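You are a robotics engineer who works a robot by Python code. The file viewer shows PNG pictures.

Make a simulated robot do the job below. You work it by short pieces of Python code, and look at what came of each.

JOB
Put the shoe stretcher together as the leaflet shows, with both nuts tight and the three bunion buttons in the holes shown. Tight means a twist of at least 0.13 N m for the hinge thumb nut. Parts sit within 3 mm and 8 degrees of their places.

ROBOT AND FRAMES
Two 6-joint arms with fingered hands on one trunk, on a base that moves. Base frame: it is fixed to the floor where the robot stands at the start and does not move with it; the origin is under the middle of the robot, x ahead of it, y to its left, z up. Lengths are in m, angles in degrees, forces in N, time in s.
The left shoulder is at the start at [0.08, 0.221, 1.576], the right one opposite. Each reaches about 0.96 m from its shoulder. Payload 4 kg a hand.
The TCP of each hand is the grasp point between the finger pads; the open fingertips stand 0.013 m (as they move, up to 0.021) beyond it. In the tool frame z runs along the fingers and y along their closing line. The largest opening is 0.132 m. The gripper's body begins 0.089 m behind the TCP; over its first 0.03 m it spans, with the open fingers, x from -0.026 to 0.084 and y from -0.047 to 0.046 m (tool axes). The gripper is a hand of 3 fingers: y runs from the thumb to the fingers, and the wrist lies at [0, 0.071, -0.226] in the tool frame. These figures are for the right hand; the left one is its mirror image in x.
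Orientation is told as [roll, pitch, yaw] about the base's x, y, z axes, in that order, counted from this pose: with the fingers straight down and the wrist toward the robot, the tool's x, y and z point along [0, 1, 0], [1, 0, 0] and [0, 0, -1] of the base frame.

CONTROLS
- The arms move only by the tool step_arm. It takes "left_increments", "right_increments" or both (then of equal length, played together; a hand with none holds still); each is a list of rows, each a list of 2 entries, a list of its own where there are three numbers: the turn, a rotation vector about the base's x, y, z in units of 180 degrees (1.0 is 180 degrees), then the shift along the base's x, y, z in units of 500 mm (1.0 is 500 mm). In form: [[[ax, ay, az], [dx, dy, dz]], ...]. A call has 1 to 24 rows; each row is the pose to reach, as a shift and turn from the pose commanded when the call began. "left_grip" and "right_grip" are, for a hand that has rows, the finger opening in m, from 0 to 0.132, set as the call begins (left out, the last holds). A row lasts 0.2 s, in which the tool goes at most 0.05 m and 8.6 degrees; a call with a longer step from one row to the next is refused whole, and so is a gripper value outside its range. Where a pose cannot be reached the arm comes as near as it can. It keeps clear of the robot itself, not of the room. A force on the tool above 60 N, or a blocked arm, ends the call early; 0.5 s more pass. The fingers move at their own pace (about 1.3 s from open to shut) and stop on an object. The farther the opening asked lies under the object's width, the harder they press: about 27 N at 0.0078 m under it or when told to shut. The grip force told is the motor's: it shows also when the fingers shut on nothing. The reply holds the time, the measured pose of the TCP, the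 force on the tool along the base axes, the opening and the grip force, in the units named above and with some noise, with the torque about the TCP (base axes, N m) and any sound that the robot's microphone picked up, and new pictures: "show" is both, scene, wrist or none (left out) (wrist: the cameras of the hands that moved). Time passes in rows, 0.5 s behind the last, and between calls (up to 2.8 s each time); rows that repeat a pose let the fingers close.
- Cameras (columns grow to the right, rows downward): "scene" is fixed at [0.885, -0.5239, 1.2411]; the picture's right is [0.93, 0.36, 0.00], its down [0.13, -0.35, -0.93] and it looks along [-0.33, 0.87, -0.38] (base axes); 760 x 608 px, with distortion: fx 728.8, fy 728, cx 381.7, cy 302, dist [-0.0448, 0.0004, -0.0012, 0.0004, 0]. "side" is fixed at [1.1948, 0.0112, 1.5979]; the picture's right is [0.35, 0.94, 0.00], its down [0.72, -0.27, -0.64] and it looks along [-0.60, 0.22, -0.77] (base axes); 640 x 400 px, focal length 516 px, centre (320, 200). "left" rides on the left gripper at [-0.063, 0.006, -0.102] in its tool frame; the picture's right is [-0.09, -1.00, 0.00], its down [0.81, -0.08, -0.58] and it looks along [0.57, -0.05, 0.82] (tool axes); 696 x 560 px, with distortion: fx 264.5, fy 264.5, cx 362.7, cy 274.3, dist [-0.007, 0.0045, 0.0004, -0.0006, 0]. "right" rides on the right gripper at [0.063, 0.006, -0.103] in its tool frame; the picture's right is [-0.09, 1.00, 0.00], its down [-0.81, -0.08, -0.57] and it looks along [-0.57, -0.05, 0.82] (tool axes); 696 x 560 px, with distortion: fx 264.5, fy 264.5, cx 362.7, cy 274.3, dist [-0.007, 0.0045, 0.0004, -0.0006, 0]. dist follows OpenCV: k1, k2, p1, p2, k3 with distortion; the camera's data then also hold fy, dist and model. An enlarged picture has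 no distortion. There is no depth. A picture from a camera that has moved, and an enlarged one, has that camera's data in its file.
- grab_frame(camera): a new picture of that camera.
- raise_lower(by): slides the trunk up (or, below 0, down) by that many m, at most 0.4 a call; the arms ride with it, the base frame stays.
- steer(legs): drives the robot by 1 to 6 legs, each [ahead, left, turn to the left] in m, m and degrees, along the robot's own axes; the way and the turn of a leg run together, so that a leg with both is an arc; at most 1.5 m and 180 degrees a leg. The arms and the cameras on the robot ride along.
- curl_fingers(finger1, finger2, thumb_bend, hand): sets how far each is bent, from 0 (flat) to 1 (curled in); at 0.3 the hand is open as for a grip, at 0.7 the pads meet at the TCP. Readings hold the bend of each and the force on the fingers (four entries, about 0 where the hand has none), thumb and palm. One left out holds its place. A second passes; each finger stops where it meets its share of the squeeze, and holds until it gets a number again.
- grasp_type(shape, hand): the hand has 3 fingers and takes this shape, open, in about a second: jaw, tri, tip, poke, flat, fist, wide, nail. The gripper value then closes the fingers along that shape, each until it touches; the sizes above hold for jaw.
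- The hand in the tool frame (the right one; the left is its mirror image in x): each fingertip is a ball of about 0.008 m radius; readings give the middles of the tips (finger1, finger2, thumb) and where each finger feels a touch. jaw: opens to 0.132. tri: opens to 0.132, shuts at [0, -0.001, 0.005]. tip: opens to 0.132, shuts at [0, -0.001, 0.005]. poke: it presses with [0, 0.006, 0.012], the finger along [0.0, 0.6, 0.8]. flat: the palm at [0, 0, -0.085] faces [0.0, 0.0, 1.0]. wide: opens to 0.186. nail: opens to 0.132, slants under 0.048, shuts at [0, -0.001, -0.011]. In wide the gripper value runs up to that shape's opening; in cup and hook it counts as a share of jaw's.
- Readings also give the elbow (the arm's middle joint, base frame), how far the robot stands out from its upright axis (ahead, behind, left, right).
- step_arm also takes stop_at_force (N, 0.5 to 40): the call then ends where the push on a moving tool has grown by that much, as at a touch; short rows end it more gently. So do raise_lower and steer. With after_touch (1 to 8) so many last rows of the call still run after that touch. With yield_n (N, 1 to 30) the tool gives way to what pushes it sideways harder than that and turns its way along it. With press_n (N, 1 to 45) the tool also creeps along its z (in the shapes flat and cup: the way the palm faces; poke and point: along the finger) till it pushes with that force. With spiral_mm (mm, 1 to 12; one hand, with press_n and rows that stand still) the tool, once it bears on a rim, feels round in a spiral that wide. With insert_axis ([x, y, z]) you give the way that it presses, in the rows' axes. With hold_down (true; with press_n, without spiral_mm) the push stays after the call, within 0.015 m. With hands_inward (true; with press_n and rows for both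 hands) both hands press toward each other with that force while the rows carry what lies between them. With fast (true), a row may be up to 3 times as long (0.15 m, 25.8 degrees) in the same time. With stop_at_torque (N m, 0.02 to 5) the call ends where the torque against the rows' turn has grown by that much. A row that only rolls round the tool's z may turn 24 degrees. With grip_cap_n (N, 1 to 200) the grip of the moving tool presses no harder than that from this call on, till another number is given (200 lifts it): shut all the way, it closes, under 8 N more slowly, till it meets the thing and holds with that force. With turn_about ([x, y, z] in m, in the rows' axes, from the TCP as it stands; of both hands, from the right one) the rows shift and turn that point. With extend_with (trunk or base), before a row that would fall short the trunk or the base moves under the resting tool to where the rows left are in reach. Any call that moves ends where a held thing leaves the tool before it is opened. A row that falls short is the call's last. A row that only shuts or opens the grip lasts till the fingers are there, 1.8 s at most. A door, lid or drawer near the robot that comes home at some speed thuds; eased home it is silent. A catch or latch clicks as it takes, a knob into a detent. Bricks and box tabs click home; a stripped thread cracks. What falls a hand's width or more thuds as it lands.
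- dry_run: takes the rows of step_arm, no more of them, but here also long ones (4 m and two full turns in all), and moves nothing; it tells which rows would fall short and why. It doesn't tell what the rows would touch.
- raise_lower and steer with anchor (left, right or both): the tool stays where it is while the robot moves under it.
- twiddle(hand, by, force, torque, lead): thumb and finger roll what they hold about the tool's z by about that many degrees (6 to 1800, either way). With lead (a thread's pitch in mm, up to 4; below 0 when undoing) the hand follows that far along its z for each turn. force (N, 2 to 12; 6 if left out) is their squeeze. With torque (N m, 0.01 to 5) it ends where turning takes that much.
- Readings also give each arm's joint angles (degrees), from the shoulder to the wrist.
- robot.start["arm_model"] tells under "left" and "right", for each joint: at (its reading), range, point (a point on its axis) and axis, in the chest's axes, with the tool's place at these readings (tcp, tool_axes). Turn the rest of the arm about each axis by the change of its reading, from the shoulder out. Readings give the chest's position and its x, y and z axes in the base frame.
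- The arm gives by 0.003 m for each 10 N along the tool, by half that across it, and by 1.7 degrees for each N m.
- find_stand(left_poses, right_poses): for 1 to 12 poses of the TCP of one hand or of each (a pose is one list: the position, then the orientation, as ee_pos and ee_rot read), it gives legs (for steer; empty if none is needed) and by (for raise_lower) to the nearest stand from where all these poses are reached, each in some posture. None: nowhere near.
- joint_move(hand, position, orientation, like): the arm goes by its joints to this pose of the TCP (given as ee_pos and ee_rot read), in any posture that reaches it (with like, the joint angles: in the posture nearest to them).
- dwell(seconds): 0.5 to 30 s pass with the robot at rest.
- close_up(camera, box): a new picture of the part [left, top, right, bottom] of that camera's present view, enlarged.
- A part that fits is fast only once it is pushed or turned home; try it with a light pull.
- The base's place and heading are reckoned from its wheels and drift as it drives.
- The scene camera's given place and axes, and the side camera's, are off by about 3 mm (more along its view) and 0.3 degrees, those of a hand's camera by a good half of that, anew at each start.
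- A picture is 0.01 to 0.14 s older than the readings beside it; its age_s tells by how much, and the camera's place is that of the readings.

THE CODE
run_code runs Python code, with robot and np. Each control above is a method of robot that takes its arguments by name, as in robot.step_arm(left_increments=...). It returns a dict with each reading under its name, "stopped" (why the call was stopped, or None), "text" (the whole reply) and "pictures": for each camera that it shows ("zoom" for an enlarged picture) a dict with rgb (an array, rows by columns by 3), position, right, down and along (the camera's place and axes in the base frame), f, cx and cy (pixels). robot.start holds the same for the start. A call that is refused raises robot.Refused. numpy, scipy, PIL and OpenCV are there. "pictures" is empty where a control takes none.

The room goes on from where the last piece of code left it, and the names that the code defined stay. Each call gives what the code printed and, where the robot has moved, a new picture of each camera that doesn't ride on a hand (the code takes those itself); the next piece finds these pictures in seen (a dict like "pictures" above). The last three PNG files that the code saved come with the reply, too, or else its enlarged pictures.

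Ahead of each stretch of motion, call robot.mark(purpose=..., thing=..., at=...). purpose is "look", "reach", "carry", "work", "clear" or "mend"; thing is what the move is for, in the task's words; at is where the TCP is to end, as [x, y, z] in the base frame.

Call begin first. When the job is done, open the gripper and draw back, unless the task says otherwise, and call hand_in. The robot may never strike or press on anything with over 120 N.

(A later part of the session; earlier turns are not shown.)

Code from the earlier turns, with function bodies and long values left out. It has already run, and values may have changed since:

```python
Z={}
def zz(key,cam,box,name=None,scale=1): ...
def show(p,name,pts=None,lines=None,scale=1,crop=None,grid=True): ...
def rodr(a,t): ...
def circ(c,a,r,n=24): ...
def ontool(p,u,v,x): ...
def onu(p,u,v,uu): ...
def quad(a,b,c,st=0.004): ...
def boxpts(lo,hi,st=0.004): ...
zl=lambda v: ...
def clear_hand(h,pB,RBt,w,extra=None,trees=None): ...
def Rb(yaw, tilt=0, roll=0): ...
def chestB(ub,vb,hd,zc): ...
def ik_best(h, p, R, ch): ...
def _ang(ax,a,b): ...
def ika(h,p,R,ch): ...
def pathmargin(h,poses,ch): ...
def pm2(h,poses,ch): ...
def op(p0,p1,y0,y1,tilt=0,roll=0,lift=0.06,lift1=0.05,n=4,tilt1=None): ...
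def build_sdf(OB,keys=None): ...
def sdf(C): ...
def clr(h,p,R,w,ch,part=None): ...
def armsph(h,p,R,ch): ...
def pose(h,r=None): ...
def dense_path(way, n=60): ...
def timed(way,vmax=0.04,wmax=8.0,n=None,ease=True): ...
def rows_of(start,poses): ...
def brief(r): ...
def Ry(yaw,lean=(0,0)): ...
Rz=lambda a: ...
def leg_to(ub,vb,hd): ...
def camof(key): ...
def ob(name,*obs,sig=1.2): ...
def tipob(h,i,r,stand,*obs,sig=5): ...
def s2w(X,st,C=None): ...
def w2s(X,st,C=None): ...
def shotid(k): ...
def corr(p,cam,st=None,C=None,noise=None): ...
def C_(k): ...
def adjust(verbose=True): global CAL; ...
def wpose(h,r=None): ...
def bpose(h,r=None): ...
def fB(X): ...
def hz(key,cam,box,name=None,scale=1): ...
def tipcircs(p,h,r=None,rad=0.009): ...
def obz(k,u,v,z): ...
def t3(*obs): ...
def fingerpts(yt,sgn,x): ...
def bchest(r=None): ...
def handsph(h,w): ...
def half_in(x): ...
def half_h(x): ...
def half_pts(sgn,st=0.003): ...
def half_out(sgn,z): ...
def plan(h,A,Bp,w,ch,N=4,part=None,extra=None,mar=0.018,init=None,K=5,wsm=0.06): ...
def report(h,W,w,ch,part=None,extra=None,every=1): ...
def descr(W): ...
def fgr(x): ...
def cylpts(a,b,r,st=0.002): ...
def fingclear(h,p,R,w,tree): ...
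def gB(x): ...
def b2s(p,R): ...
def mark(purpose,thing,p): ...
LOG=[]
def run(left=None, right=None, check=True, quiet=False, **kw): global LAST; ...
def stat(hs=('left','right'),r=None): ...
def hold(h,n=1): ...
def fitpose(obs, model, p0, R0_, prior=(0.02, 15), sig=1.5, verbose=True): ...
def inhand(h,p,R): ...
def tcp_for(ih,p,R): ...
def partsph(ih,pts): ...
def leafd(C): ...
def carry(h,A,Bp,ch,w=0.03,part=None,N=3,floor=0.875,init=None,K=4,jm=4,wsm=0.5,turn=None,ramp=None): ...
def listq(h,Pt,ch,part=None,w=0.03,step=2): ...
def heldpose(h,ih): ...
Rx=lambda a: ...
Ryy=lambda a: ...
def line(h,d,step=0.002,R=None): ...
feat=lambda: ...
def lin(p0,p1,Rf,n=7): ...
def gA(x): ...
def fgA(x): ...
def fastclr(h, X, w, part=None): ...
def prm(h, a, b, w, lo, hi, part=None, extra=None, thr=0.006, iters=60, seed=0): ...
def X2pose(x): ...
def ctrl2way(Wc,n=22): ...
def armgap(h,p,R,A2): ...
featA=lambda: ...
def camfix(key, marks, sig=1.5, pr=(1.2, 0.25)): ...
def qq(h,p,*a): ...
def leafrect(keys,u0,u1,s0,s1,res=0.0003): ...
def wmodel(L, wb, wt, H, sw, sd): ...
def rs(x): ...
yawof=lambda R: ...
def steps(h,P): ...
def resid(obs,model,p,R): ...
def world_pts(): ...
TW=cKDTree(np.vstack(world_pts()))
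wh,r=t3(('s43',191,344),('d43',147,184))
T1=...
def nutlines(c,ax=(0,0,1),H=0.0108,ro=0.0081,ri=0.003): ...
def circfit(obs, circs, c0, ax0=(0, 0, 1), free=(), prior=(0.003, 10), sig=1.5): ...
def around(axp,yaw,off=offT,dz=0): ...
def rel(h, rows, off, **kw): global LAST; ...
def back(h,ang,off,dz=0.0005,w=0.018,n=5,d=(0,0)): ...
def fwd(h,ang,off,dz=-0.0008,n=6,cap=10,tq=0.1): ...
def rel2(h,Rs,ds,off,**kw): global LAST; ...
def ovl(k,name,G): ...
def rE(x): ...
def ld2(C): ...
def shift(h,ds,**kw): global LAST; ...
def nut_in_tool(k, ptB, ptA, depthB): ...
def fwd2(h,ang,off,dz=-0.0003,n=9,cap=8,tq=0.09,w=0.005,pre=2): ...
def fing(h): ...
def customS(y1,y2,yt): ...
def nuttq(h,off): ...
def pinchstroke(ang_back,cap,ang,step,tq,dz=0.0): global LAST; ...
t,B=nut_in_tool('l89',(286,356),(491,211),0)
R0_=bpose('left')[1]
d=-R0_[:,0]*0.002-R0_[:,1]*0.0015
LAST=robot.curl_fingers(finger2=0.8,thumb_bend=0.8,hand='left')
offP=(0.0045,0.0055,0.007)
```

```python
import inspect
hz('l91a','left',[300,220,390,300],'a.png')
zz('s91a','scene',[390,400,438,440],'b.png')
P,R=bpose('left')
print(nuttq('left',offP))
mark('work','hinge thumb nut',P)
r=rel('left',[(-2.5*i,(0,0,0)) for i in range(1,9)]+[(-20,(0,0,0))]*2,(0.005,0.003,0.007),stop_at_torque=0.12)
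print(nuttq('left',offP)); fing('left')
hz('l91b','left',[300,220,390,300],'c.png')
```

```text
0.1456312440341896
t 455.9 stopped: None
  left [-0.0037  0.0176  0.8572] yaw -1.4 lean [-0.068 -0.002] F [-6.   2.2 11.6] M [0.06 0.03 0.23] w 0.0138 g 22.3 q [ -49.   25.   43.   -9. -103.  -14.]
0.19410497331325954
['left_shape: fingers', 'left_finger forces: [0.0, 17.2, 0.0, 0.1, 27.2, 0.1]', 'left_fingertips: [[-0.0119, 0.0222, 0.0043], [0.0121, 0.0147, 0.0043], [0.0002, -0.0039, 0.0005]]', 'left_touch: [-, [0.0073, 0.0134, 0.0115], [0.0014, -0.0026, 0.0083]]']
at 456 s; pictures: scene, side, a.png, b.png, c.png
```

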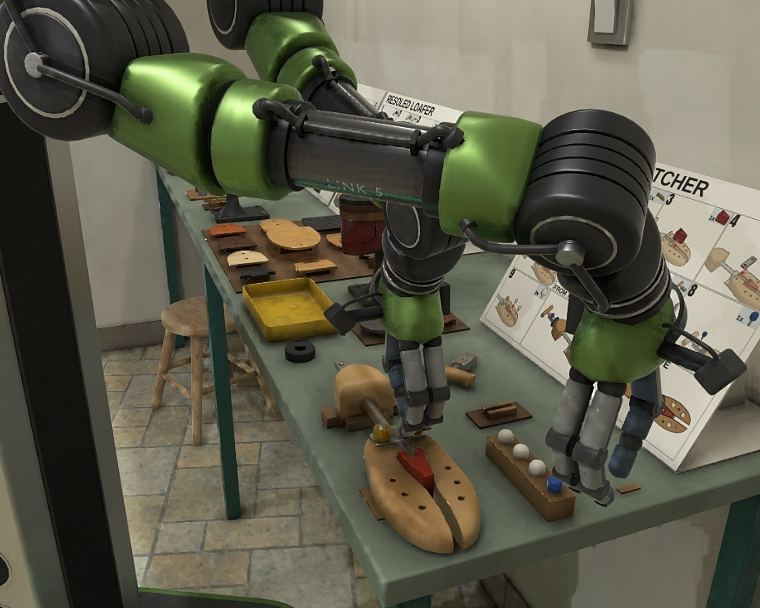

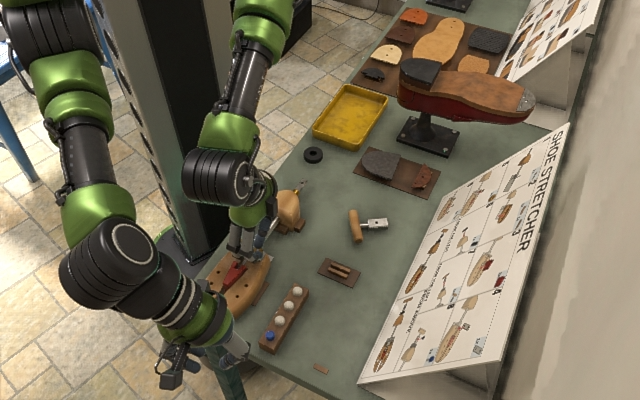

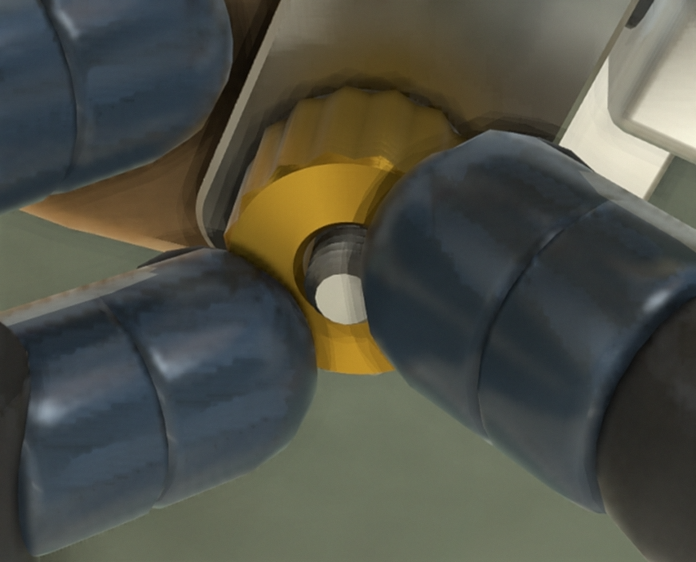

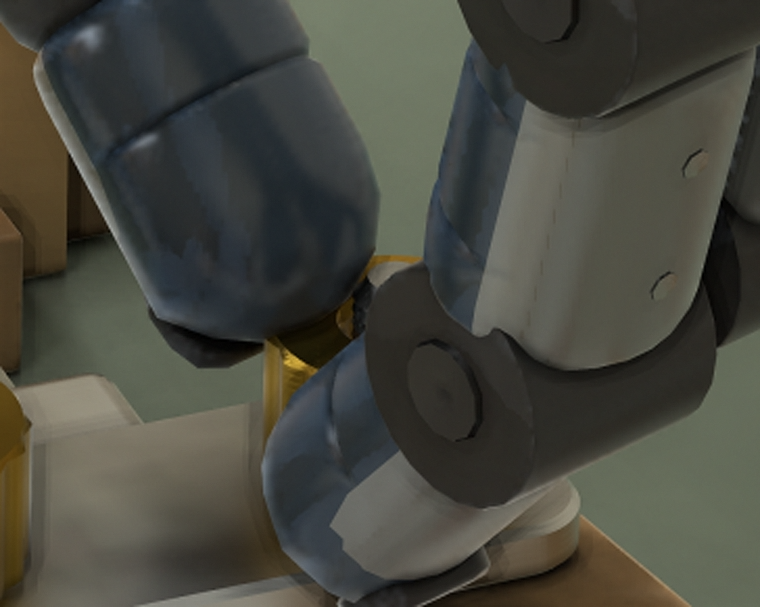

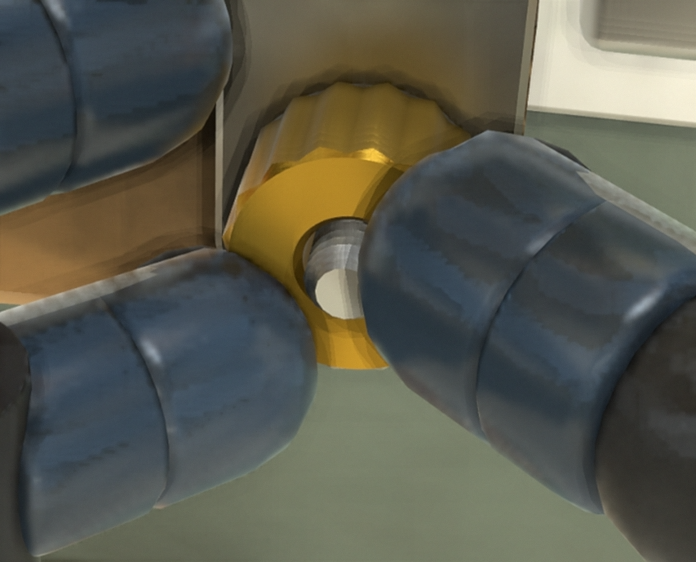

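```python
r=rel('left',[(-2.5*i,(0,0,0)) for i in range(1,5)]+[(-10,(0,0,0))]*2,(0.005,0.003,0.007),stop_at_torque=0.1)
print(nuttq('left',offP)); fing('left'); print(LAST['left_mean force'],LAST['left_moment'])
hz('l91c','left',[300,220,390,300],'c.png')
```

```text
t 457.2 stopped: None
  left [-0.0042  0.0188  0.8584] yaw -11.6 lean [-0.069  0.009] F [-6.7  2.1 11.2] M [0.07 0.07 0.25] w 0.0137 g 23.5 q [ -50.   24.   46.  -15. -102.  -23.]
0.21196260037410983
['left_shape: fingers', 'left_finger forces: [0.1, 17.6, 0.0, 0.0, 28.7, 0.0]', 'left_fingertips: [[-0.0119, 0.0222, 0.0043], [0.0121, 0.0147, 0.0043], [0.0002, -0.0039, 0.0005]]', 'left_touch: [-, [0.0068, 0.0139, 0.0117], [0.0021, -0.0035, 0.0069]]']
[-3.24, 6.76, 11.11] [0.1, 0.0, 0.25]
at 457 s; pictures: scene, side, c.png
```

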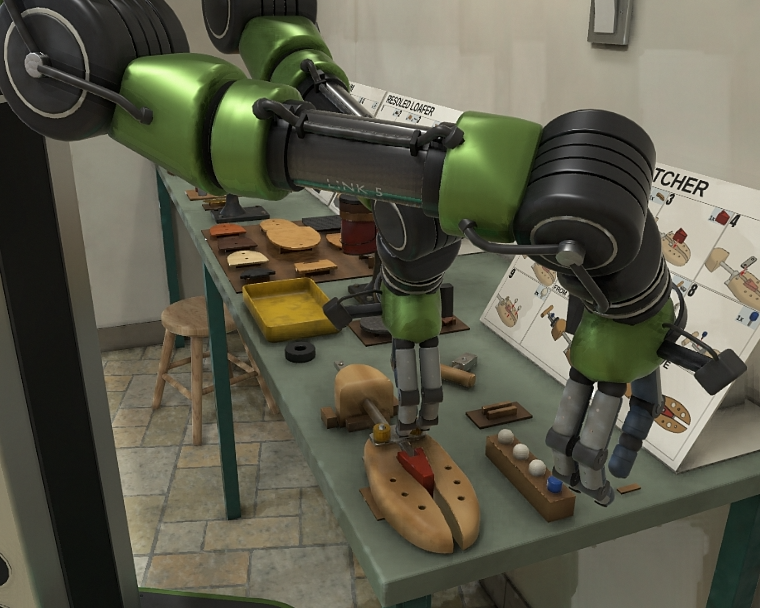

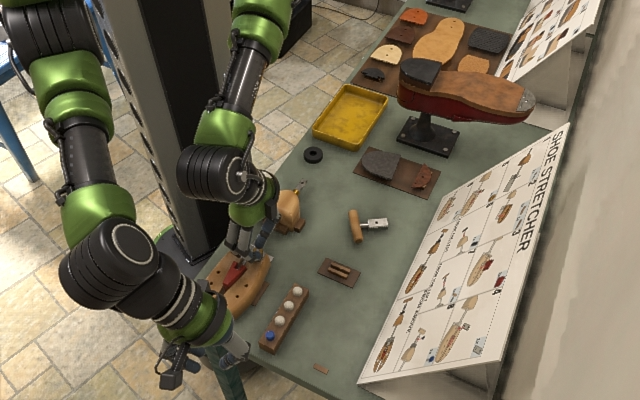

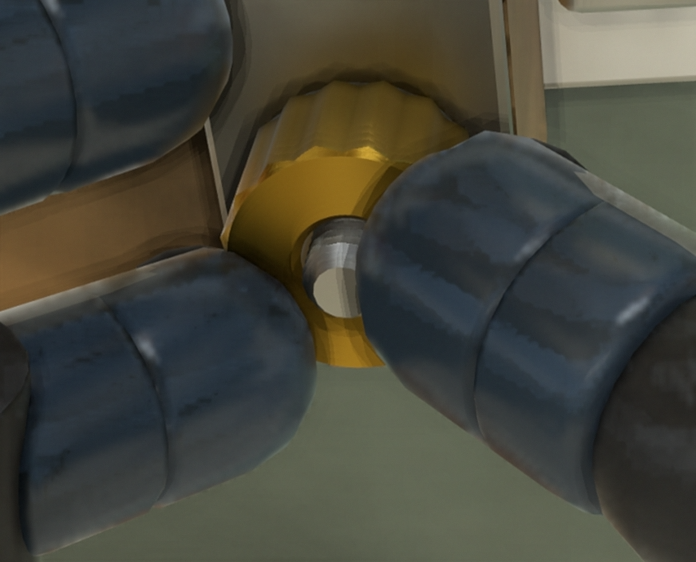

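```python
ch=bchest(); print(ch)
def Ru(a): return rodr(np.array([1.,0,0]),np.radians(a))
print('place')
for h,yaw,sg in(('right',-90,1),('left',90,-1)):
  print(h,(Rb(yaw,sg*60)[:,2]).round(2))
  for beta in(45,55,60,65,70):
    for phi in(-30,-15,0,15,30):
        R=Ru(phi)@Rb(yaw,sg*beta); out=[]
        for u in(-0.215,-0.162):
            p=np.array([u,0.005,0.826])-R[:,2]*0.005
            d,q=clr(h,p,R,0.042,ch)
            out.append((None if q is None else q.round().astype(int).tolist(),round(float(d[45:].min()),3)))
        print(beta,phi,out)
```

```text
(array([-0.2704, -0.2746,  1.5766]), array([[ 0.4642, -0.8857,  0.0006],
       [ 0.8857,  0.4642,  0.0011],
       [-0.0012,  0.    ,  1.    ]]))
place
right [ 0.87  0.   -0.5 ]
45 -30 [(None, -0.05), (None, -0.05)]
45 -15 [(None, -0.05), ([-72, 18, 36, -51, -68, -131], 0.02)]
45 0 [(None, -0.05), ([-77, 13, 41, -63, -71, -116], 0.02)]
45 15 [(None, -0.05), ([-82, 13, 35, -74, -76, -97], 0.02)]
45 30 [(None, -0.05), (None, -0.05)]
55 -30 [(None, -0.05), (None, -0.05)]
55 -15 [(None, -0.05), (None, -0.05)]
55 0 [(None, -0.05), (None, -0.05)]
55 15 [(None, -0.05), (None, -0.05)]
55 30 [(None, -0.05), (None, -0.05)]
60 -30 [(None, -0.05), (None, -0.05)]
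60 -15 [(None, -0.05), (None, -0.05)]
60 0 [(None, -0.05), (None, -0.05)]
60 15 [(None, -0.05), (None, -0.05)]
60 30 [(None, -0.05), (None, -0.05)]
65 -30 [(None, -0.05), (None, -0.05)]
65 -15 [(None, -0.05), (None, -0.05)]
65 0 [(None, -0.05), (None, -0.05)]
65 15 [(None, -0.05), (None, -0.05)]
65 30 [(None, -0.05), (None, -0.05)]
70 -30 [(None, -0.05), (None, -0.05)]
70 -15 [(None, -0.05), (None, -0.05)]
70 0 [(None, -0.05), (None, -0.05)]
70 15 [(None, -0.05), (None, -0.05)]
70 30 [(None, -0.05), (None, -0.05)]
left [ 0.87 -0.   -0.5 ]
45 -30 [([16, 1, 43, 49, -113, -6], -0.029), ([5, 4, 39, 58, -106, -2], 0.02)]
45 -15 [([15, -9, 62, 47, -106, -8], -0.024), ([2, -7, 60, 56, -99, -2], 0.02)]
45 0 [([12, -18, 74, 44, -96, -13], -0.004), ([-2, -15, 72, 52, -87, -5], 0.02)]
45 15 [([7, -24, 81, 43, -81, -18], 0.02), ([-10, -21, 79, 50, -72, -7], 0.02)]
45 30 [([-2, -30, 84, 44, -62, -21], 0.02), ([-22, -25, 82, 47, -52, -6], 0.02)]
55 -30 [([22, 6, 28, 49, -111, -20], -0.048), ([9, 9, 23, 60, -104, -17], -0.0)]
55 -15 [([21, -7, 52, 48, -107, -21], -0.04), ([7, -5, 50, 59, -99, -16], 0.006)]
55 0 [([20, -14, 65, 46, -98, -28], -0.015), ([4, -13, 63, 56, -89, -20], 0.02)]
55 15 [([18, -21, 73, 45, -87, -35], 0.016), ([-1, -19, 71, 55, -76, -25], 0.02)]
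55 30 [([14, -26, 76, 46, -72, -44], 0.02), ([-9, -23, 75, 55, -59, -30], 0.02)]
60 -30 [(None, -0.05), (None, -0.05)]
60 -15 [([24, -4, 45, 48, -107, -28], -0.041), ([10, -2, 44, 60, -99, -23], -0.001)]
60 0 [([23, -12, 59, 46, -100, -35], -0.019), ([7, -11, 58, 58, -91, -27], 0.012)]
60 15 [([22, -18, 67, 45, -89, -43], 0.009), ([3, -17, 66, 57, -79, -34], 0.02)]
60 30 [([20, -23, 71, 46, -77, -53], 0.02), ([-3, -21, 70, 58, -64, -40], 0.02)]
65 -30 [(None, -0.05), (None, -0.05)]
65 -15 [([26, 0, 36, 48, -106, -36], -0.044), ([12, 1, 34, 61, -99, -32], -0.005)]
65 0 [([26, -9, 52, 47, -101, -42], -0.025), ([10, -8, 50, 59, -92, -35], 0.006)]
65 15 [([26, -15, 61, 46, -92, -50], -0.001), ([7, -14, 60, 58, -81, -42], 0.02)]
65 30 [([25, -20, 66, 46, -81, -61], 0.02), ([2, -19, 65, 59, -68, -50], 0.02)]
70 -30 [(None, -0.05), (None, -0.05)]
70 -15 [(None, -0.05), (None, -0.05)]
70 0 [([28, -5, 42, 46, -101, -50], -0.031), ([12, -4, 41, 60, -93, -44], 0.002)]
70 15 [([28, -12, 53, 45, -93, -58], -0.011), ([10, -11, 52, 59, -84, -50], 0.019)]
70 30 [([29, -17, 59, 46, -84, -68], -0.003), ([7, -16, 58, 60, -72, -58], 0.02)]
at 457 s; pictures: none, as the robot has not moved
```

```python
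def lowpt(h,p,R,w):
    S=handsph(h,w); A,q=armsph(h,p,R,chx); C=np.c_[p+S[:,:3]@R.T,S[:,3]]
    if A is not None: C=np.vstack([C,A])
    m=C[:,1]+C[:,3]*0.5>-0.06
    return (C[m,2]-C[m,3]).min(), (T1.query(C[45:,:3])[0]-C[45:,3]).min()
for dz in(0.06,0.12,0.2):
  chx=(ch[0]-np.array([0,0,dz]),ch[1]); print('dz',dz)
  for beta in(65,70,75):
    for phi in(-20,-10,0):
        R=Ru(phi)@Rb(-90,beta); out=[]
        for u in(-0.215,-0.162):
            p=np.array([u,0.005,0.826])-R[:,2]*0.005
            d,q=clr('right',p,R,0.042,chx)
            out.append((None if q is None else q.round().astype(int).tolist(),round(float(d[45:].min()),3),np.round(lowpt('right',p,R,0.042),3).tolist()))
        print(beta,phi,out)
chx=ch
print('left')
for beta in(55,60,65,68):
    for phi in(15,22,30):
        R=Ru(phi)@Rb(90,-beta); out=[]
        for u in(-0.213,-0.162):
            p=np.array([u,0.005,0.826])-R[:,2]*0.005
            d,q=clr('left',p,R,0.042,chx)
            out.append((None if q is None else q.round().astype(int).tolist(),round(float(d[45:].min()),3),int(np.argmin(d[45:])+45),np.round(lowpt('left',p,R,0.042),3).tolist()))
        print(beta,phi,out)
print(len(handsph('left',0.04)))
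```

```text
dz 0.06
65 -20 [(None, -0.05, [0.807, 0.007]), (None, -0.05, [0.807, 0.021])]
65 -10 [(None, -0.05, [0.811, 0.008]), ([-79, 29, 14, -64, -79, -125], 0.02, [0.811, 0.021])]
65 0 [(None, -0.05, [0.806, 0.008]), (None, -0.05, [0.806, 0.021])]
70 -20 [(None, -0.05, [0.806, -0.002]), (None, -0.05, [0.806, 0.011])]
70 -10 [(None, -0.05, [0.811, -0.002]), (None, -0.05, [0.811, 0.011])]
70 0 [(None, -0.05, [0.806, -0.002]), (None, -0.05, [0.806, 0.011])]
75 -20 [(None, -0.05, [0.805, -0.009]), (None, -0.05, [0.805, 0.001])]
75 -10 [(None, -0.05, [0.811, -0.009]), (None, -0.05, [0.811, 0.001])]
75 0 [(None, -0.05, [0.805, -0.009]), (None, -0.05, [0.805, 0.001])]
dz 0.12
65 -20 [([-81, 25, 38, -54, -90, -148], 0.007, [0.807, 0.007]), ([-77, 15, 53, -56, -90, -155], 0.02, [0.807, 0.021])]
65 -10 [([-83, 23, 39, -60, -91, -140], 0.008, [0.811, 0.008]), ([-79, 13, 54, -62, -90, -146], 0.02, [0.811, 0.021])]
65 0 [([-85, 22, 38, -66, -93, -131], 0.008, [0.806, 0.008]), ([-81, 12, 53, -68, -92, -137], 0.02, [0.806, 0.021])]
70 -20 [([-83, 31, 23, -57, -88, -144], -0.002, [0.806, -0.002]), ([-79, 18, 46, -58, -90, -153], 0.02, [0.806, 0.011])]
70 -10 [([-84, 30, 23, -62, -90, -135], -0.002, [0.811, -0.002]), ([-80, 17, 46, -65, -91, -144], 0.02, [0.811, 0.011])]
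70 0 [(None, -0.05, [0.806, -0.002]), ([-82, 16, 44, -71, -93, -135], 0.02, [0.806, 0.011])]
75 -20 [(None, -0.05, [0.805, -0.009]), ([-80, 21, 37, -61, -90, -151], 0.011, [0.805, 0.001])]
75 -10 [(None, -0.05, [0.811, -0.009]), ([-81, 21, 35, -67, -91, -141], 0.011, [0.811, 0.001])]
75 0 [(None, -0.05, [0.805, -0.009]), ([-82, 22, 30, -72, -94, -131], 0.02, [0.805, 0.001])]
dz 0.2
65 -20 [([-81, 17, 65, -55, -101, -163], 0.007, [0.807, 0.007]), ([-77, 10, 75, -57, -99, -168], 0.02, [0.807, 0.021])]
65 -10 [([-83, 15, 66, -62, -100, -156], 0.008, [0.811, 0.008]), ([-79, 8, 76, -63, -98, -160], 0.02, [0.811, 0.021])]
65 0 [([-85, 14, 66, -68, -100, -149], 0.008, [0.806, 0.008]), ([-81, 6, 75, -70, -98, -152], 0.02, [0.806, 0.021])]
70 -20 [([-83, 18, 59, -58, -101, -164], -0.002, [0.806, -0.002]), ([-79, 11, 70, -60, -99, -168], 0.02, [0.806, 0.011])]
70 -10 [([-84, 17, 60, -64, -101, -156], -0.002, [0.811, -0.002]), ([-80, 9, 71, -66, -99, -160], 0.02, [0.811, 0.011])]
70 0 [([-86, 16, 59, -71, -101, -148], -0.002, [0.806, -0.002]), ([-82, 8, 70, -72, -99, -152], 0.02, [0.806, 0.011])]
75 -20 [([-84, 20, 54, -61, -101, -163], -0.009, [0.805, -0.009]), ([-80, 12, 66, -63, -99, -168], 0.011, [0.805, 0.001])]
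75 -10 [([-85, 19, 53, -67, -101, -156], -0.009, [0.811, -0.009]), ([-81, 11, 65, -69, -99, -160], 0.011, [0.811, 0.001])]
75 0 [([-86, 19, 51, -73, -102, -147], -0.009, [0.805, -0.009]), ([-82, 10, 64, -75, -100, -152], 0.02, [0.805, 0.001])]
left
55 15 [([17, -21, 73, 46, -86, -35], 0.016, 61, [0.809, 0.028]), ([-1, -19, 71, 55, -76, -25], 0.02, 70, [0.809, 0.039])]
55 22 [([15, -23, 75, 46, -80, -38], 0.02, 70, [0.806, 0.026]), ([-4, -21, 73, 55, -69, -27], 0.02, 70, [0.806, 0.037])]
55 30 [([13, -26, 76, 47, -71, -43], 0.02, 70, [0.802, 0.024]), ([-9, -23, 75, 55, -59, -30], 0.02, 70, [0.802, 0.035])]
60 15 [([21, -18, 67, 46, -89, -43], 0.01, 62, [0.809, 0.018]), ([3, -17, 66, 57, -79, -34], 0.02, 70, [0.809, 0.029])]
60 22 [([20, -21, 70, 46, -83, -47], 0.02, 70, [0.806, 0.017]), ([1, -19, 68, 57, -72, -37], 0.02, 70, [0.806, 0.028])]
60 30 [([19, -23, 71, 47, -76, -52], 0.02, 70, [0.802, 0.015]), ([-3, -21, 70, 58, -64, -40], 0.02, 70, [0.802, 0.026])]
65 15 [([25, -15, 61, 46, -91, -50], -0.0, 63, [0.809, 0.008]), ([7, -14, 60, 58, -81, -42], 0.02, 70, [0.809, 0.019])]
65 22 [([25, -18, 64, 46, -86, -55], 0.012, 63, [0.806, 0.007]), ([5, -16, 63, 58, -75, -45], 0.02, 70, [0.806, 0.019])]
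65 30 [([24, -20, 66, 47, -80, -60], 0.02, 70, [0.8, 0.006]), ([2, -19, 65, 59, -68, -50], 0.02, 70, [0.8, 0.017])]
68 15 [([27, -13, 56, 46, -92, -55], -0.006, 63, [0.809, 0.002]), ([9, -12, 55, 59, -83, -47], 0.02, 70, [0.809, 0.014])]
68 22 [([27, -16, 59, 46, -88, -59], 0.005, 63, [0.805, 0.002]), ([7, -15, 58, 59, -77, -50], 0.02, 70, [0.805, 0.013])]
68 30 [([26, -18, 62, 46, -82, -65], 0.018, 63, [0.8, 0.001]), ([5, -17, 61, 60, -71, -55], 0.02, 70, [0.8, 0.011])]
61
at 457 s; pictures: none, as the robot has not moved
```

```python
def pinchframe(w,alpha):
    T=np.array([0,-(w/2+0.0085),0.0037]); F=np.array([-0.012,w/2+0.008,0.005]); e=(F-T)/np.linalg.norm(F-T)
    z=np.array([0,0,1.]); z=z-e*(z@e); z/=np.linalg.norm(z); x=np.cross(e,z); x*=-np.sign(x[0])
    n=np.cos(np.radians(alpha))*z+np.sin(np.radians(alpha))*x
    return (F+T)/2,e,n
def Rfrom(e,n,E,N):
    A=np.array([e,n,np.cross(e,n)]).T; B=np.array([E,N,np.cross(E,N)]).T; return B@A.T
chx=ch
for al in(35,40,45):
    c,e,n=pinchframe(0.038,al); print('alpha',al,c.round(4),e.round(3),n.round(3))
    for phi in(0,8,16,24):
        R=Rfrom(e,n,Ru(phi)@np.array([0,1.,0]),np.array([1.,0,0])); out=[]
        for u in(-0.213,-0.162):
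            p=np.array([u-0.004,0.005,0.826])-R@c
            d,q=clr('left',p,R,0.05,chx)
            out.append((None if q is None else q.round().astype(int).tolist(),round(float(d[45:].min()),3),np.round(lowpt('left',p,R,0.05),3).tolist()))
        print('  place',phi,out)
    for psi in(0,20,45,70,90,110):
        R=Rfrom(e,n,np.array([np.cos(np.radians(psi)),np.sin(np.radians(psi)),0]),np.array([0,0,-1.]))
        p=np.array([wh[0],wh[1],0.811])-R@c
        d,q=clr('left',p,R,0.05,chx); S=handsph('left',0.05); C=p+S[:,:3]@R.T
        print('  pick',psi,None if q is None else q.round().astype(int).tolist(),round(float(d[45:].min()),3),np.round(lowpt('left',p,R,0.05),3).tolist(),'TW %.3f'%fingclear('left',p,R,0.05,TW),'lowbody %.3f'%(C[45:,2]-S[45:,3]).min())
zz('s92','scene',[275,305,375,380],'a.png'); zz('d92','side',[280,135,340,200],'b.png')
```

```text
alpha 35 [-0.006  -0.0003  0.0044] [-0.215  0.976  0.023] [-0.556 -0.142  0.819]
  place 0 [([24, -13, 60, 50, -100, -22], -0.016, [0.797, 0.023]), ([8, -12, 59, 62, -91, -15], 0.014, [0.797, 0.036])]
  place 8 [([24, -17, 64, 49, -96, -27], -0.001, [0.801, 0.021]), ([6, -15, 63, 61, -85, -19], 0.02, [0.801, 0.034])]
  place 16 [([23, -20, 67, 49, -90, -32], 0.014, [0.805, 0.019]), ([4, -18, 67, 61, -78, -23], 0.02, [0.805, 0.032])]
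  place 24 [([23, -22, 70, 49, -84, -38], 0.02, [0.804, 0.016]), ([1, -20, 69, 62, -71, -28], 0.02, [0.804, 0.029])]
  pick 0 [-70, -18, 79, -15, -103, 34] 0.02 [0.8, 0.063] TW 0.037 lowbody 0.853
  pick 20 [-62, -13, 76, -6, -106, 45] 0.02 [0.8, 0.073] TW 0.030 lowbody 0.853
  pick 45 [-52, -8, 71, 4, -107, 58] 0.02 [0.8, 0.075] TW 0.029 lowbody 0.853
  pick 70 [-41, -5, 69, 14, -105, 71] 0.02 [0.8, 0.075] TW 0.013 lowbody 0.853
  pick 90 [-32, -4, 68, 22, -102, 81] 0.02 [0.8, 0.075] TW 0.010 lowbody 0.853
  pick 110 [-23, -5, 68, 28, -98, 90] 0.02 [0.8, 0.075] TW 0.020 lowbody 0.853
alpha 40 [-0.006  -0.0003  0.0044] [-0.215  0.976  0.023] [-0.624 -0.156  0.766]
  place 0 [([21, -16, 66, 50, -99, -15], -0.009, [0.798, 0.033]), ([5, -14, 65, 60, -89, -8], 0.02, [0.798, 0.045])]
  place 8 [([20, -19, 70, 49, -93, -20], 0.007, [0.802, 0.031]), ([2, -17, 69, 60, -82, -11], 0.02, [0.802, 0.043])]
  place 16 [([19, -22, 73, 49, -86, -25], 0.02, [0.807, 0.029]), ([-1, -20, 72, 60, -75, -15], 0.02, [0.807, 0.041])]
  place 24 [([17, -25, 75, 50, -79, -30], 0.02, [0.803, 0.025]), ([-5, -22, 74, 60, -66, -19], 0.02, [0.803, 0.038])]
  pick 0 [-75, -16, 76, -15, -104, 41] 0.02 [0.8, 0.061] TW 0.038 lowbody 0.842
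  pick 20 [-66, -11, 72, -7, -107, 51] 0.02 [0.8, 0.073] TW 0.030 lowbody 0.842
  pick 45 [-55, -6, 67, 3, -108, 63] 0.02 [0.8, 0.073] TW 0.026 lowbody 0.842
  pick 70 [-43, -2, 63, 13, -106, 75] 0.02 [0.8, 0.073] TW 0.005 lowbody 0.842
  pick 90 [-34, -1, 62, 21, -103, 84] 0.02 [0.8, 0.073] TW -0.002 lowbody 0.842
  pick 110 [-24, -1, 62, 28, -99, 93] 0.02 [0.8, 0.073] TW 0.010 lowbody 0.842
alpha 45 [-0.006  -0.0003  0.0044] [-0.215  0.976  0.023] [-0.687 -0.168  0.707]
  place 0 [([17, -17, 71, 49, -96, -8], -0.005, [0.8, 0.043]), ([2, -15, 69, 59, -87, 0], 0.02, [0.8, 0.054])]
  place 8 [([15, -21, 75, 49, -90, -12], 0.013, [0.804, 0.041]), ([-2, -19, 73, 58, -80, -3], 0.02, [0.804, 0.052])]
  place 16 [([13, -24, 78, 49, -83, -16], 0.02, [0.808, 0.039]), ([-6, -22, 76, 57, -71, -6], 0.02, [0.808, 0.049])]
  place 24 [([10, -27, 79, 50, -74, -21], 0.02, [0.803, 0.035]), ([-11, -24, 78, 58, -61, -9], 0.02, [0.803, 0.045])]
  pick 0 [-79, -14, 72, -15, -105, 47] 0.02 [0.8, 0.06] TW 0.039 lowbody 0.832
  pick 20 [-69, -9, 67, -8, -107, 56] 0.02 [0.8, 0.072] TW 0.030 lowbody 0.832
  pick 45 [-57, -3, 61, 3, -108, 67] 0.02 [0.8, 0.072] TW 0.023 lowbody 0.832
  pick 70 [-45, 2, 56, 13, -106, 79] 0.02 [0.8, 0.072] TW 0.001 lowbody 0.832
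  pick 90 [-35, 3, 54, 20, -103, 87] 0.02 [0.8, 0.072] TW -0.013 lowbody 0.832
  pick 110 [-25, 3, 54, 27, -100, 95] 0.02 [0.8, 0.072] TW 0.004 lowbody 0.832
at 457 s; pictures: a.png, b.png
```

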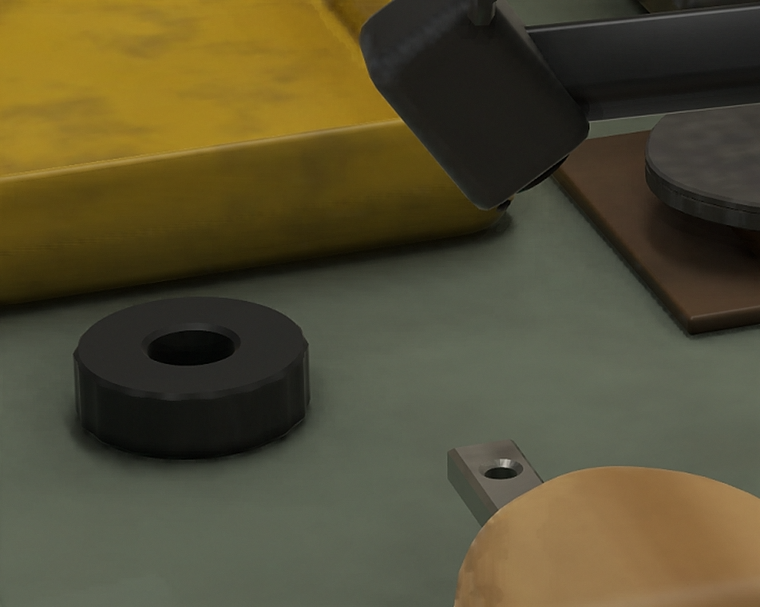

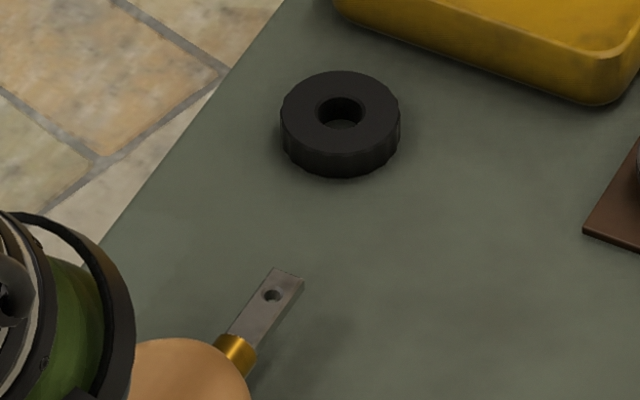

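```python
P,R=bpose('left'); mark('clear','hinge thumb nut',P+np.array([-0.015,0,0.045]))
shift('left',[(-0.0015,0,0.0025),(-0.002,0,0.0035),(-0.002,0,0.005),(-0.002,0,0.012),(-0.005,0,0.028),(-0.015,0,0.048)],left_grip=0.05,grip_cap_n=12)
fing('left')
zz('s93','scene',[360,400,440,464],'a.png'); hz('l93','left',[230,150,470,400],'b.png')
```

```text
t 459.1 stopped: None
  left [-0.0174  0.0199  0.9034] yaw -12.0 lean [-0.074  0.012] F [-0.7 -0.  -0.2] M [0.02 0.01 0.  ] w 0.05 g 0.1 q [ -49.   17.   64.  -16. -113.  -27.]
['left_finger forces: [0.0, 0.1, 0.0, 0.0, 0.0, 0.0]', 'left_fingertips: [[-0.0123, 0.0332, 0.0059], [0.0122, 0.0316, 0.0055], [0.0006, -0.0327, 0.0042]]']
at 459 s; pictures: scene, side, a.png, b.png
```

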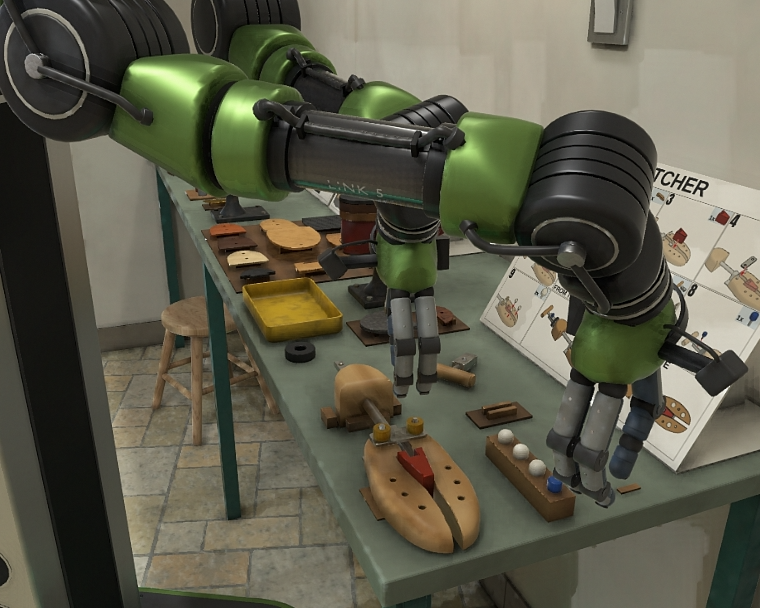

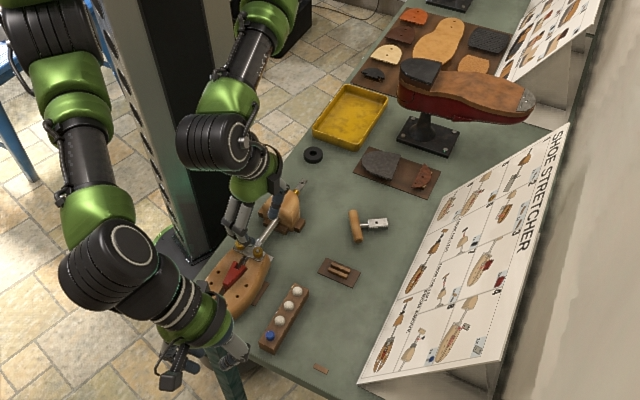

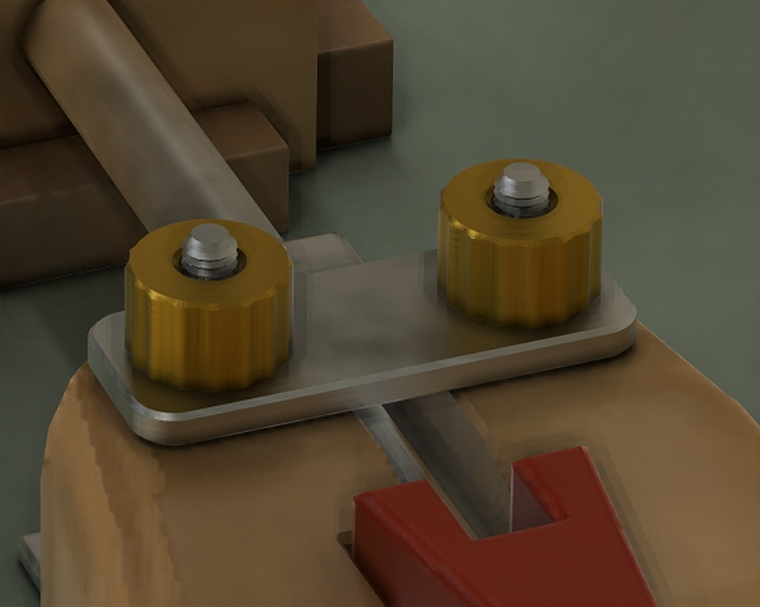

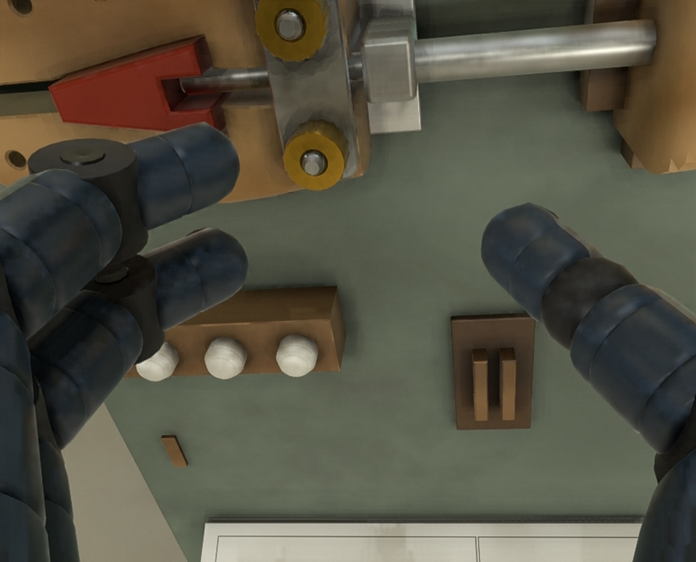

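```python
ch=bchest()
cW,eW,nW=pinchframe(0.038,40)
def Rpick(psi): return Rfrom(eW,nW,np.array([np.cos(np.radians(psi)),np.sin(np.radians(psi)),0]),np.array([0,0,-1.]))
RpW=Rpick(45); ppW=np.array([wh[0],wh[1],0.811])-RpW@cW
A=bpose('left'); Bh=(ppW+np.array([0,0,0.018]),RpW)
way=carry('left',A,Bh,ch,w=0.052,N=3,floor=0.875)
Pt=timed(way,vmax=0.04,wmax=7.5)
listq('left',Pt,ch,w=0.052,step=1); print(len(Pt),steps('left',Pt))
print([round(fingclear('left',p,R,0.052,TW),3) for p,R in Pt]); print([round(fingclear('left',p,R,0.052,T1),3) for p,R in Pt])
```

```text
0 [-0.028  0.019  0.904] yaw -10 [-0.11 -0.01] [ -49.   13.   69.  -15. -112.  -25.] low 0.886 clr 0.020
1 [-0.047  0.018  0.904] yaw -6 [-0.17 -0.06] [ -49.    8.   77.  -14. -112.  -20.] low 0.885 clr 0.020
2 [-0.072  0.016  0.905] yaw -2 [-0.24 -0.13] [ -49.    1.   85.  -13. -110.  -13.] low 0.884 clr 0.020
3 [-0.098  0.013  0.907] yaw 2 [-0.29 -0.2 ] [ -50.   -6.   92.  -13. -107.   -6.] low 0.883 clr 0.020
4 [-0.126  0.01   0.91 ] yaw 8 [-0.28 -0.28] [ -51.  -10.   96.  -12. -107.    3.] low 0.885 clr 0.020
5 [-0.155  0.006  0.912] yaw 14 [-0.25 -0.35] [ -53.  -14.  100.  -11. -107.   12.] low 0.887 clr 0.020
6 [-0.181  0.002  0.913] yaw 20 [-0.21 -0.41] [ -55.  -17.  102.  -10. -108.   21.] low 0.887 clr 0.020
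7 [-0.205 -0.002  0.907] yaw 26 [-0.12 -0.46] [ -56.  -18.  101.   -8. -109.   30.] low 0.883 clr 0.020
8 [-0.228 -0.006  0.899] yaw 32 [-0.04 -0.5 ] [ -57.  -19.   99.   -6. -109.   39.] low 0.875 clr 0.020
9 [-0.246 -0.009  0.889] yaw 38 [ 0.06 -0.52] [ -58.  -18.   96.   -4. -111.   46.] low 0.866 clr 0.020
10 [-0.262 -0.012  0.877] yaw 43 [ 0.18 -0.52] [ -58.  -15.   91.   -1. -112.   52.] low 0.855 clr 0.020
11 [-0.276 -0.015  0.86 ] yaw 47 [ 0.3 -0.5] [ -57.  -13.   84.    1. -113.   58.] low 0.840 clr 0.020
12 [-0.285 -0.017  0.845] yaw 51 [ 0.39 -0.48] [ -56.  -10.   77.    3. -112.   61.] low 0.826 clr 0.020
13 [-0.29  -0.018  0.836] yaw 54 [ 0.44 -0.47] [ -55.   -8.   73.    4. -111.   63.] low 0.818 clr 0.020
14 [0.029 7.345]
[np.float64(0.038), np.float64(0.035), np.float64(0.032), np.float64(0.031), np.float64(0.034), np.float64(0.047), np.float64(0.056), np.float64(0.053), np.float64(0.057), np.float64(0.053), np.float64(0.046), np.float64(0.043), np.float64(0.039), np.float64(0.037)]
[np.float64(0.209), np.float64(0.189), np.float64(0.164), np.float64(0.141), np.float64(0.122), np.float64(0.105), np.float64(0.092), np.float64(0.076), np.float64(0.062), np.float64(0.053), np.float64(0.042), np.float64(0.027), np.float64(0.015), np.float64(0.011)]
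at 459 s; pictures: none, as the robot has not moved
```

```python
mark('reach','wheel',ppW)
run(left=Pt+[Pt[-1]],left_grip=0.052)
fing('left')
p=hz('l94','left',[250,130,480,330],None)
T,Cs=tipcircs(p,'left')
show(p,'a.png',lines=Cs+[circ(fB([wh[0],wh[1],0.8135]),[0,0,1],0.021),circ(fB([wh[0],wh[1],0.8135]),[0,0,1],0.0065)])
zz('s94','scene',[265,305,345,375],'b.png'); zz('d94','side',[280,120,350,190],'c.png')
```

```text
t 462.6 stopped: None
  left [-0.2909 -0.0158  0.8366] yaw 53.6 lean [ 0.436 -0.474] F [0.5 0.1 0.4] M [-0.02 -0.01  0.01] w 0.0512 g 0.1 q [ -56.   -8.   73.    4. -112.   64.]
['left_finger forces: [0.0, 0.0, 0.0, 0.1, 0.0, 0.0]', 'left_fingertips: [[-0.0123, 0.0332, 0.0059], [0.0124, 0.0336, 0.0049], [-0.0002, -0.035, 0.0051]]']
at 463 s; pictures: scene, side, a.png, b.png, c.png
```

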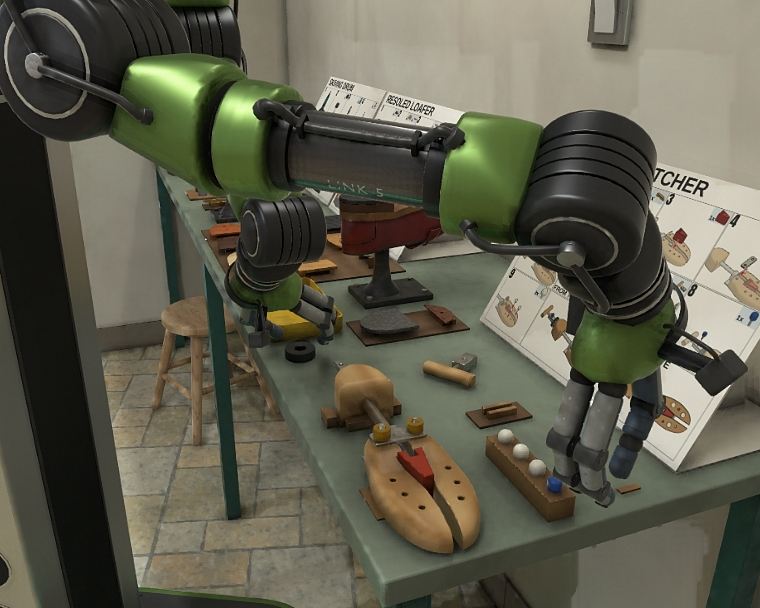

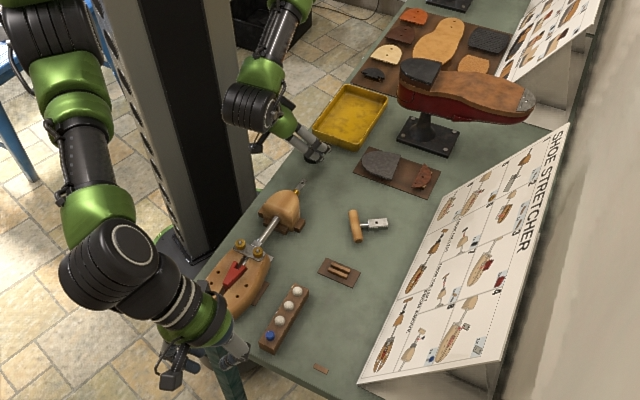

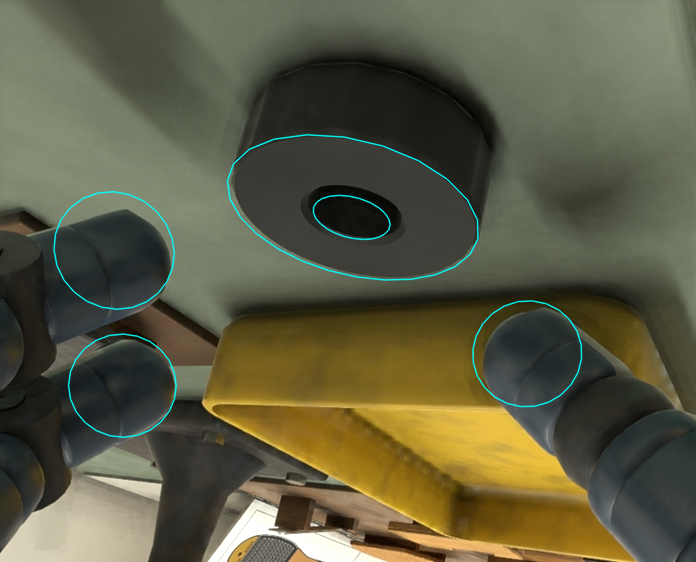

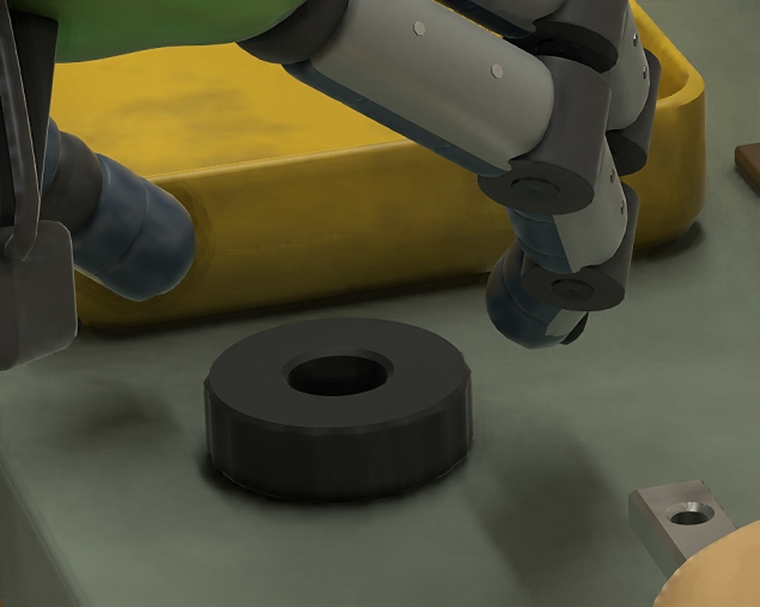

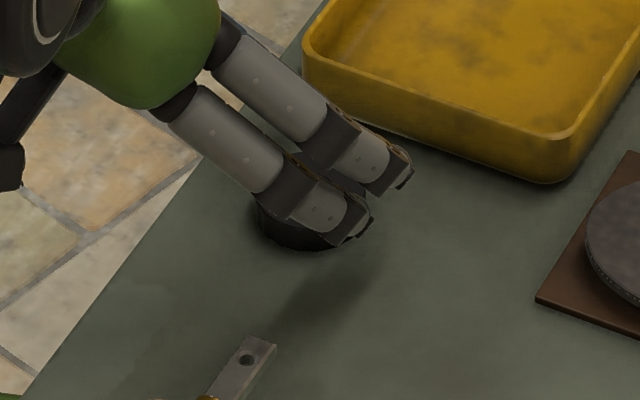

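```python
cw,axw,ccw=circfit([('l94','top',[(235,183),(478,232),(310,136),(395,276),(255,222),(440,175)]),('l94','ch',[(302,203),(402,222),(345,186),(362,238)]),
 ('s94','top',[(210,376),(466,372),(337,318),(340,428)]),('s94','ch',[(281,374),(394,371),(337,348),(338,396)])],{'top':(0.020,0),'ch':(0.0085,0)},np.array([wh[0],wh[1],0.8135]),free=('top','ch'),prior=(0.003,0.5))
print(obz('l94',352,212,0.8135),obz('s94',338,372,0.8135))
P,R=bpose('left'); print(P,[ (P+R@np.array(t)).round(4) for t in LAST['left_fingertips']])
```

```text
c [-0.2885 -0.0177  0.8124] ax [-0.002  0.005  1.   ] {'top': np.float64(0.0202), 'ch': np.float64(0.0086)} sd [0.34 0.18 0.21 0.31 0.41] res 2.4
[-0.2862 -0.0191  0.8135] [-0.2861 -0.0183  0.8135]
[-0.2909 -0.0158  0.8366] [array([-0.2656,  0.0087,  0.8297]), array([-0.2818,  0.018 ,  0.8459]), array([-0.3135, -0.0412,  0.827 ])]
at 463 s; pictures: none, as the robot has not moved
```

```python
ppW=np.array([-0.2880,-0.0180,0.8102])-RpW@cW
P,R=bpose('left')
Pt=[(P+(ppW-P)*np.array([min(1,t*1.8),min(1,t*1.8),t]),RpW) for t in (0.22,0.45,0.65,0.8,0.91,1,1)]
run(left=Pt,stop_at_force=2.5)
fing('left')
P,R=bpose('left'); print([ (P+R@np.array(t)).round(4) for t in LAST['left_fingertips']],(P+R@cW).round(4))
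p=hz('l95','left',[250,180,480,380],None)
T,Cs=tipcircs(p,'left',rad=0.008)
show(p,'a.png',lines=Cs+[circ(fB([-0.288,-0.018,0.813]),[0,0,1],0.0202)])
zz('s95','scene',[265,305,345,375],'b.png')
```

```text
t 464.3 stopped: stopped in row 6 (left hand): the force on the tool changed by as much as was asked; the commanded pose now lies on the row's line, as far along as the tool got
  left [-0.29   -0.021   0.8196] yaw 54.1 lean [ 0.439 -0.468] F [0.2 0.5 0. ] M [-0.    0.01  0.  ] w 0.0514 g 0.2 q [ -56.   -6.   68.    4. -108.   65.]
  > stopped in row 6 (left hand): the force on the tool changed by as much as was asked; the commanded pose now lies on the row's line, as far along as the tool got
['left_finger forces: [0.0, 0.0, 0.1, 0.0, 0.0, 0.0]', 'left_fingertips: [[-0.0123, 0.0332, 0.0059], [0.0124, 0.0336, 0.0049], [-0.0003, -0.0355, 0.0037]]']
[array([-0.2649,  0.0037,  0.8126]), array([-0.2811,  0.0128,  0.8288]), array([-0.312 , -0.0478,  0.811 ])] [-0.2879 -0.0215  0.8125]
at 464 s; pictures: scene, side, a.png, b.png
```

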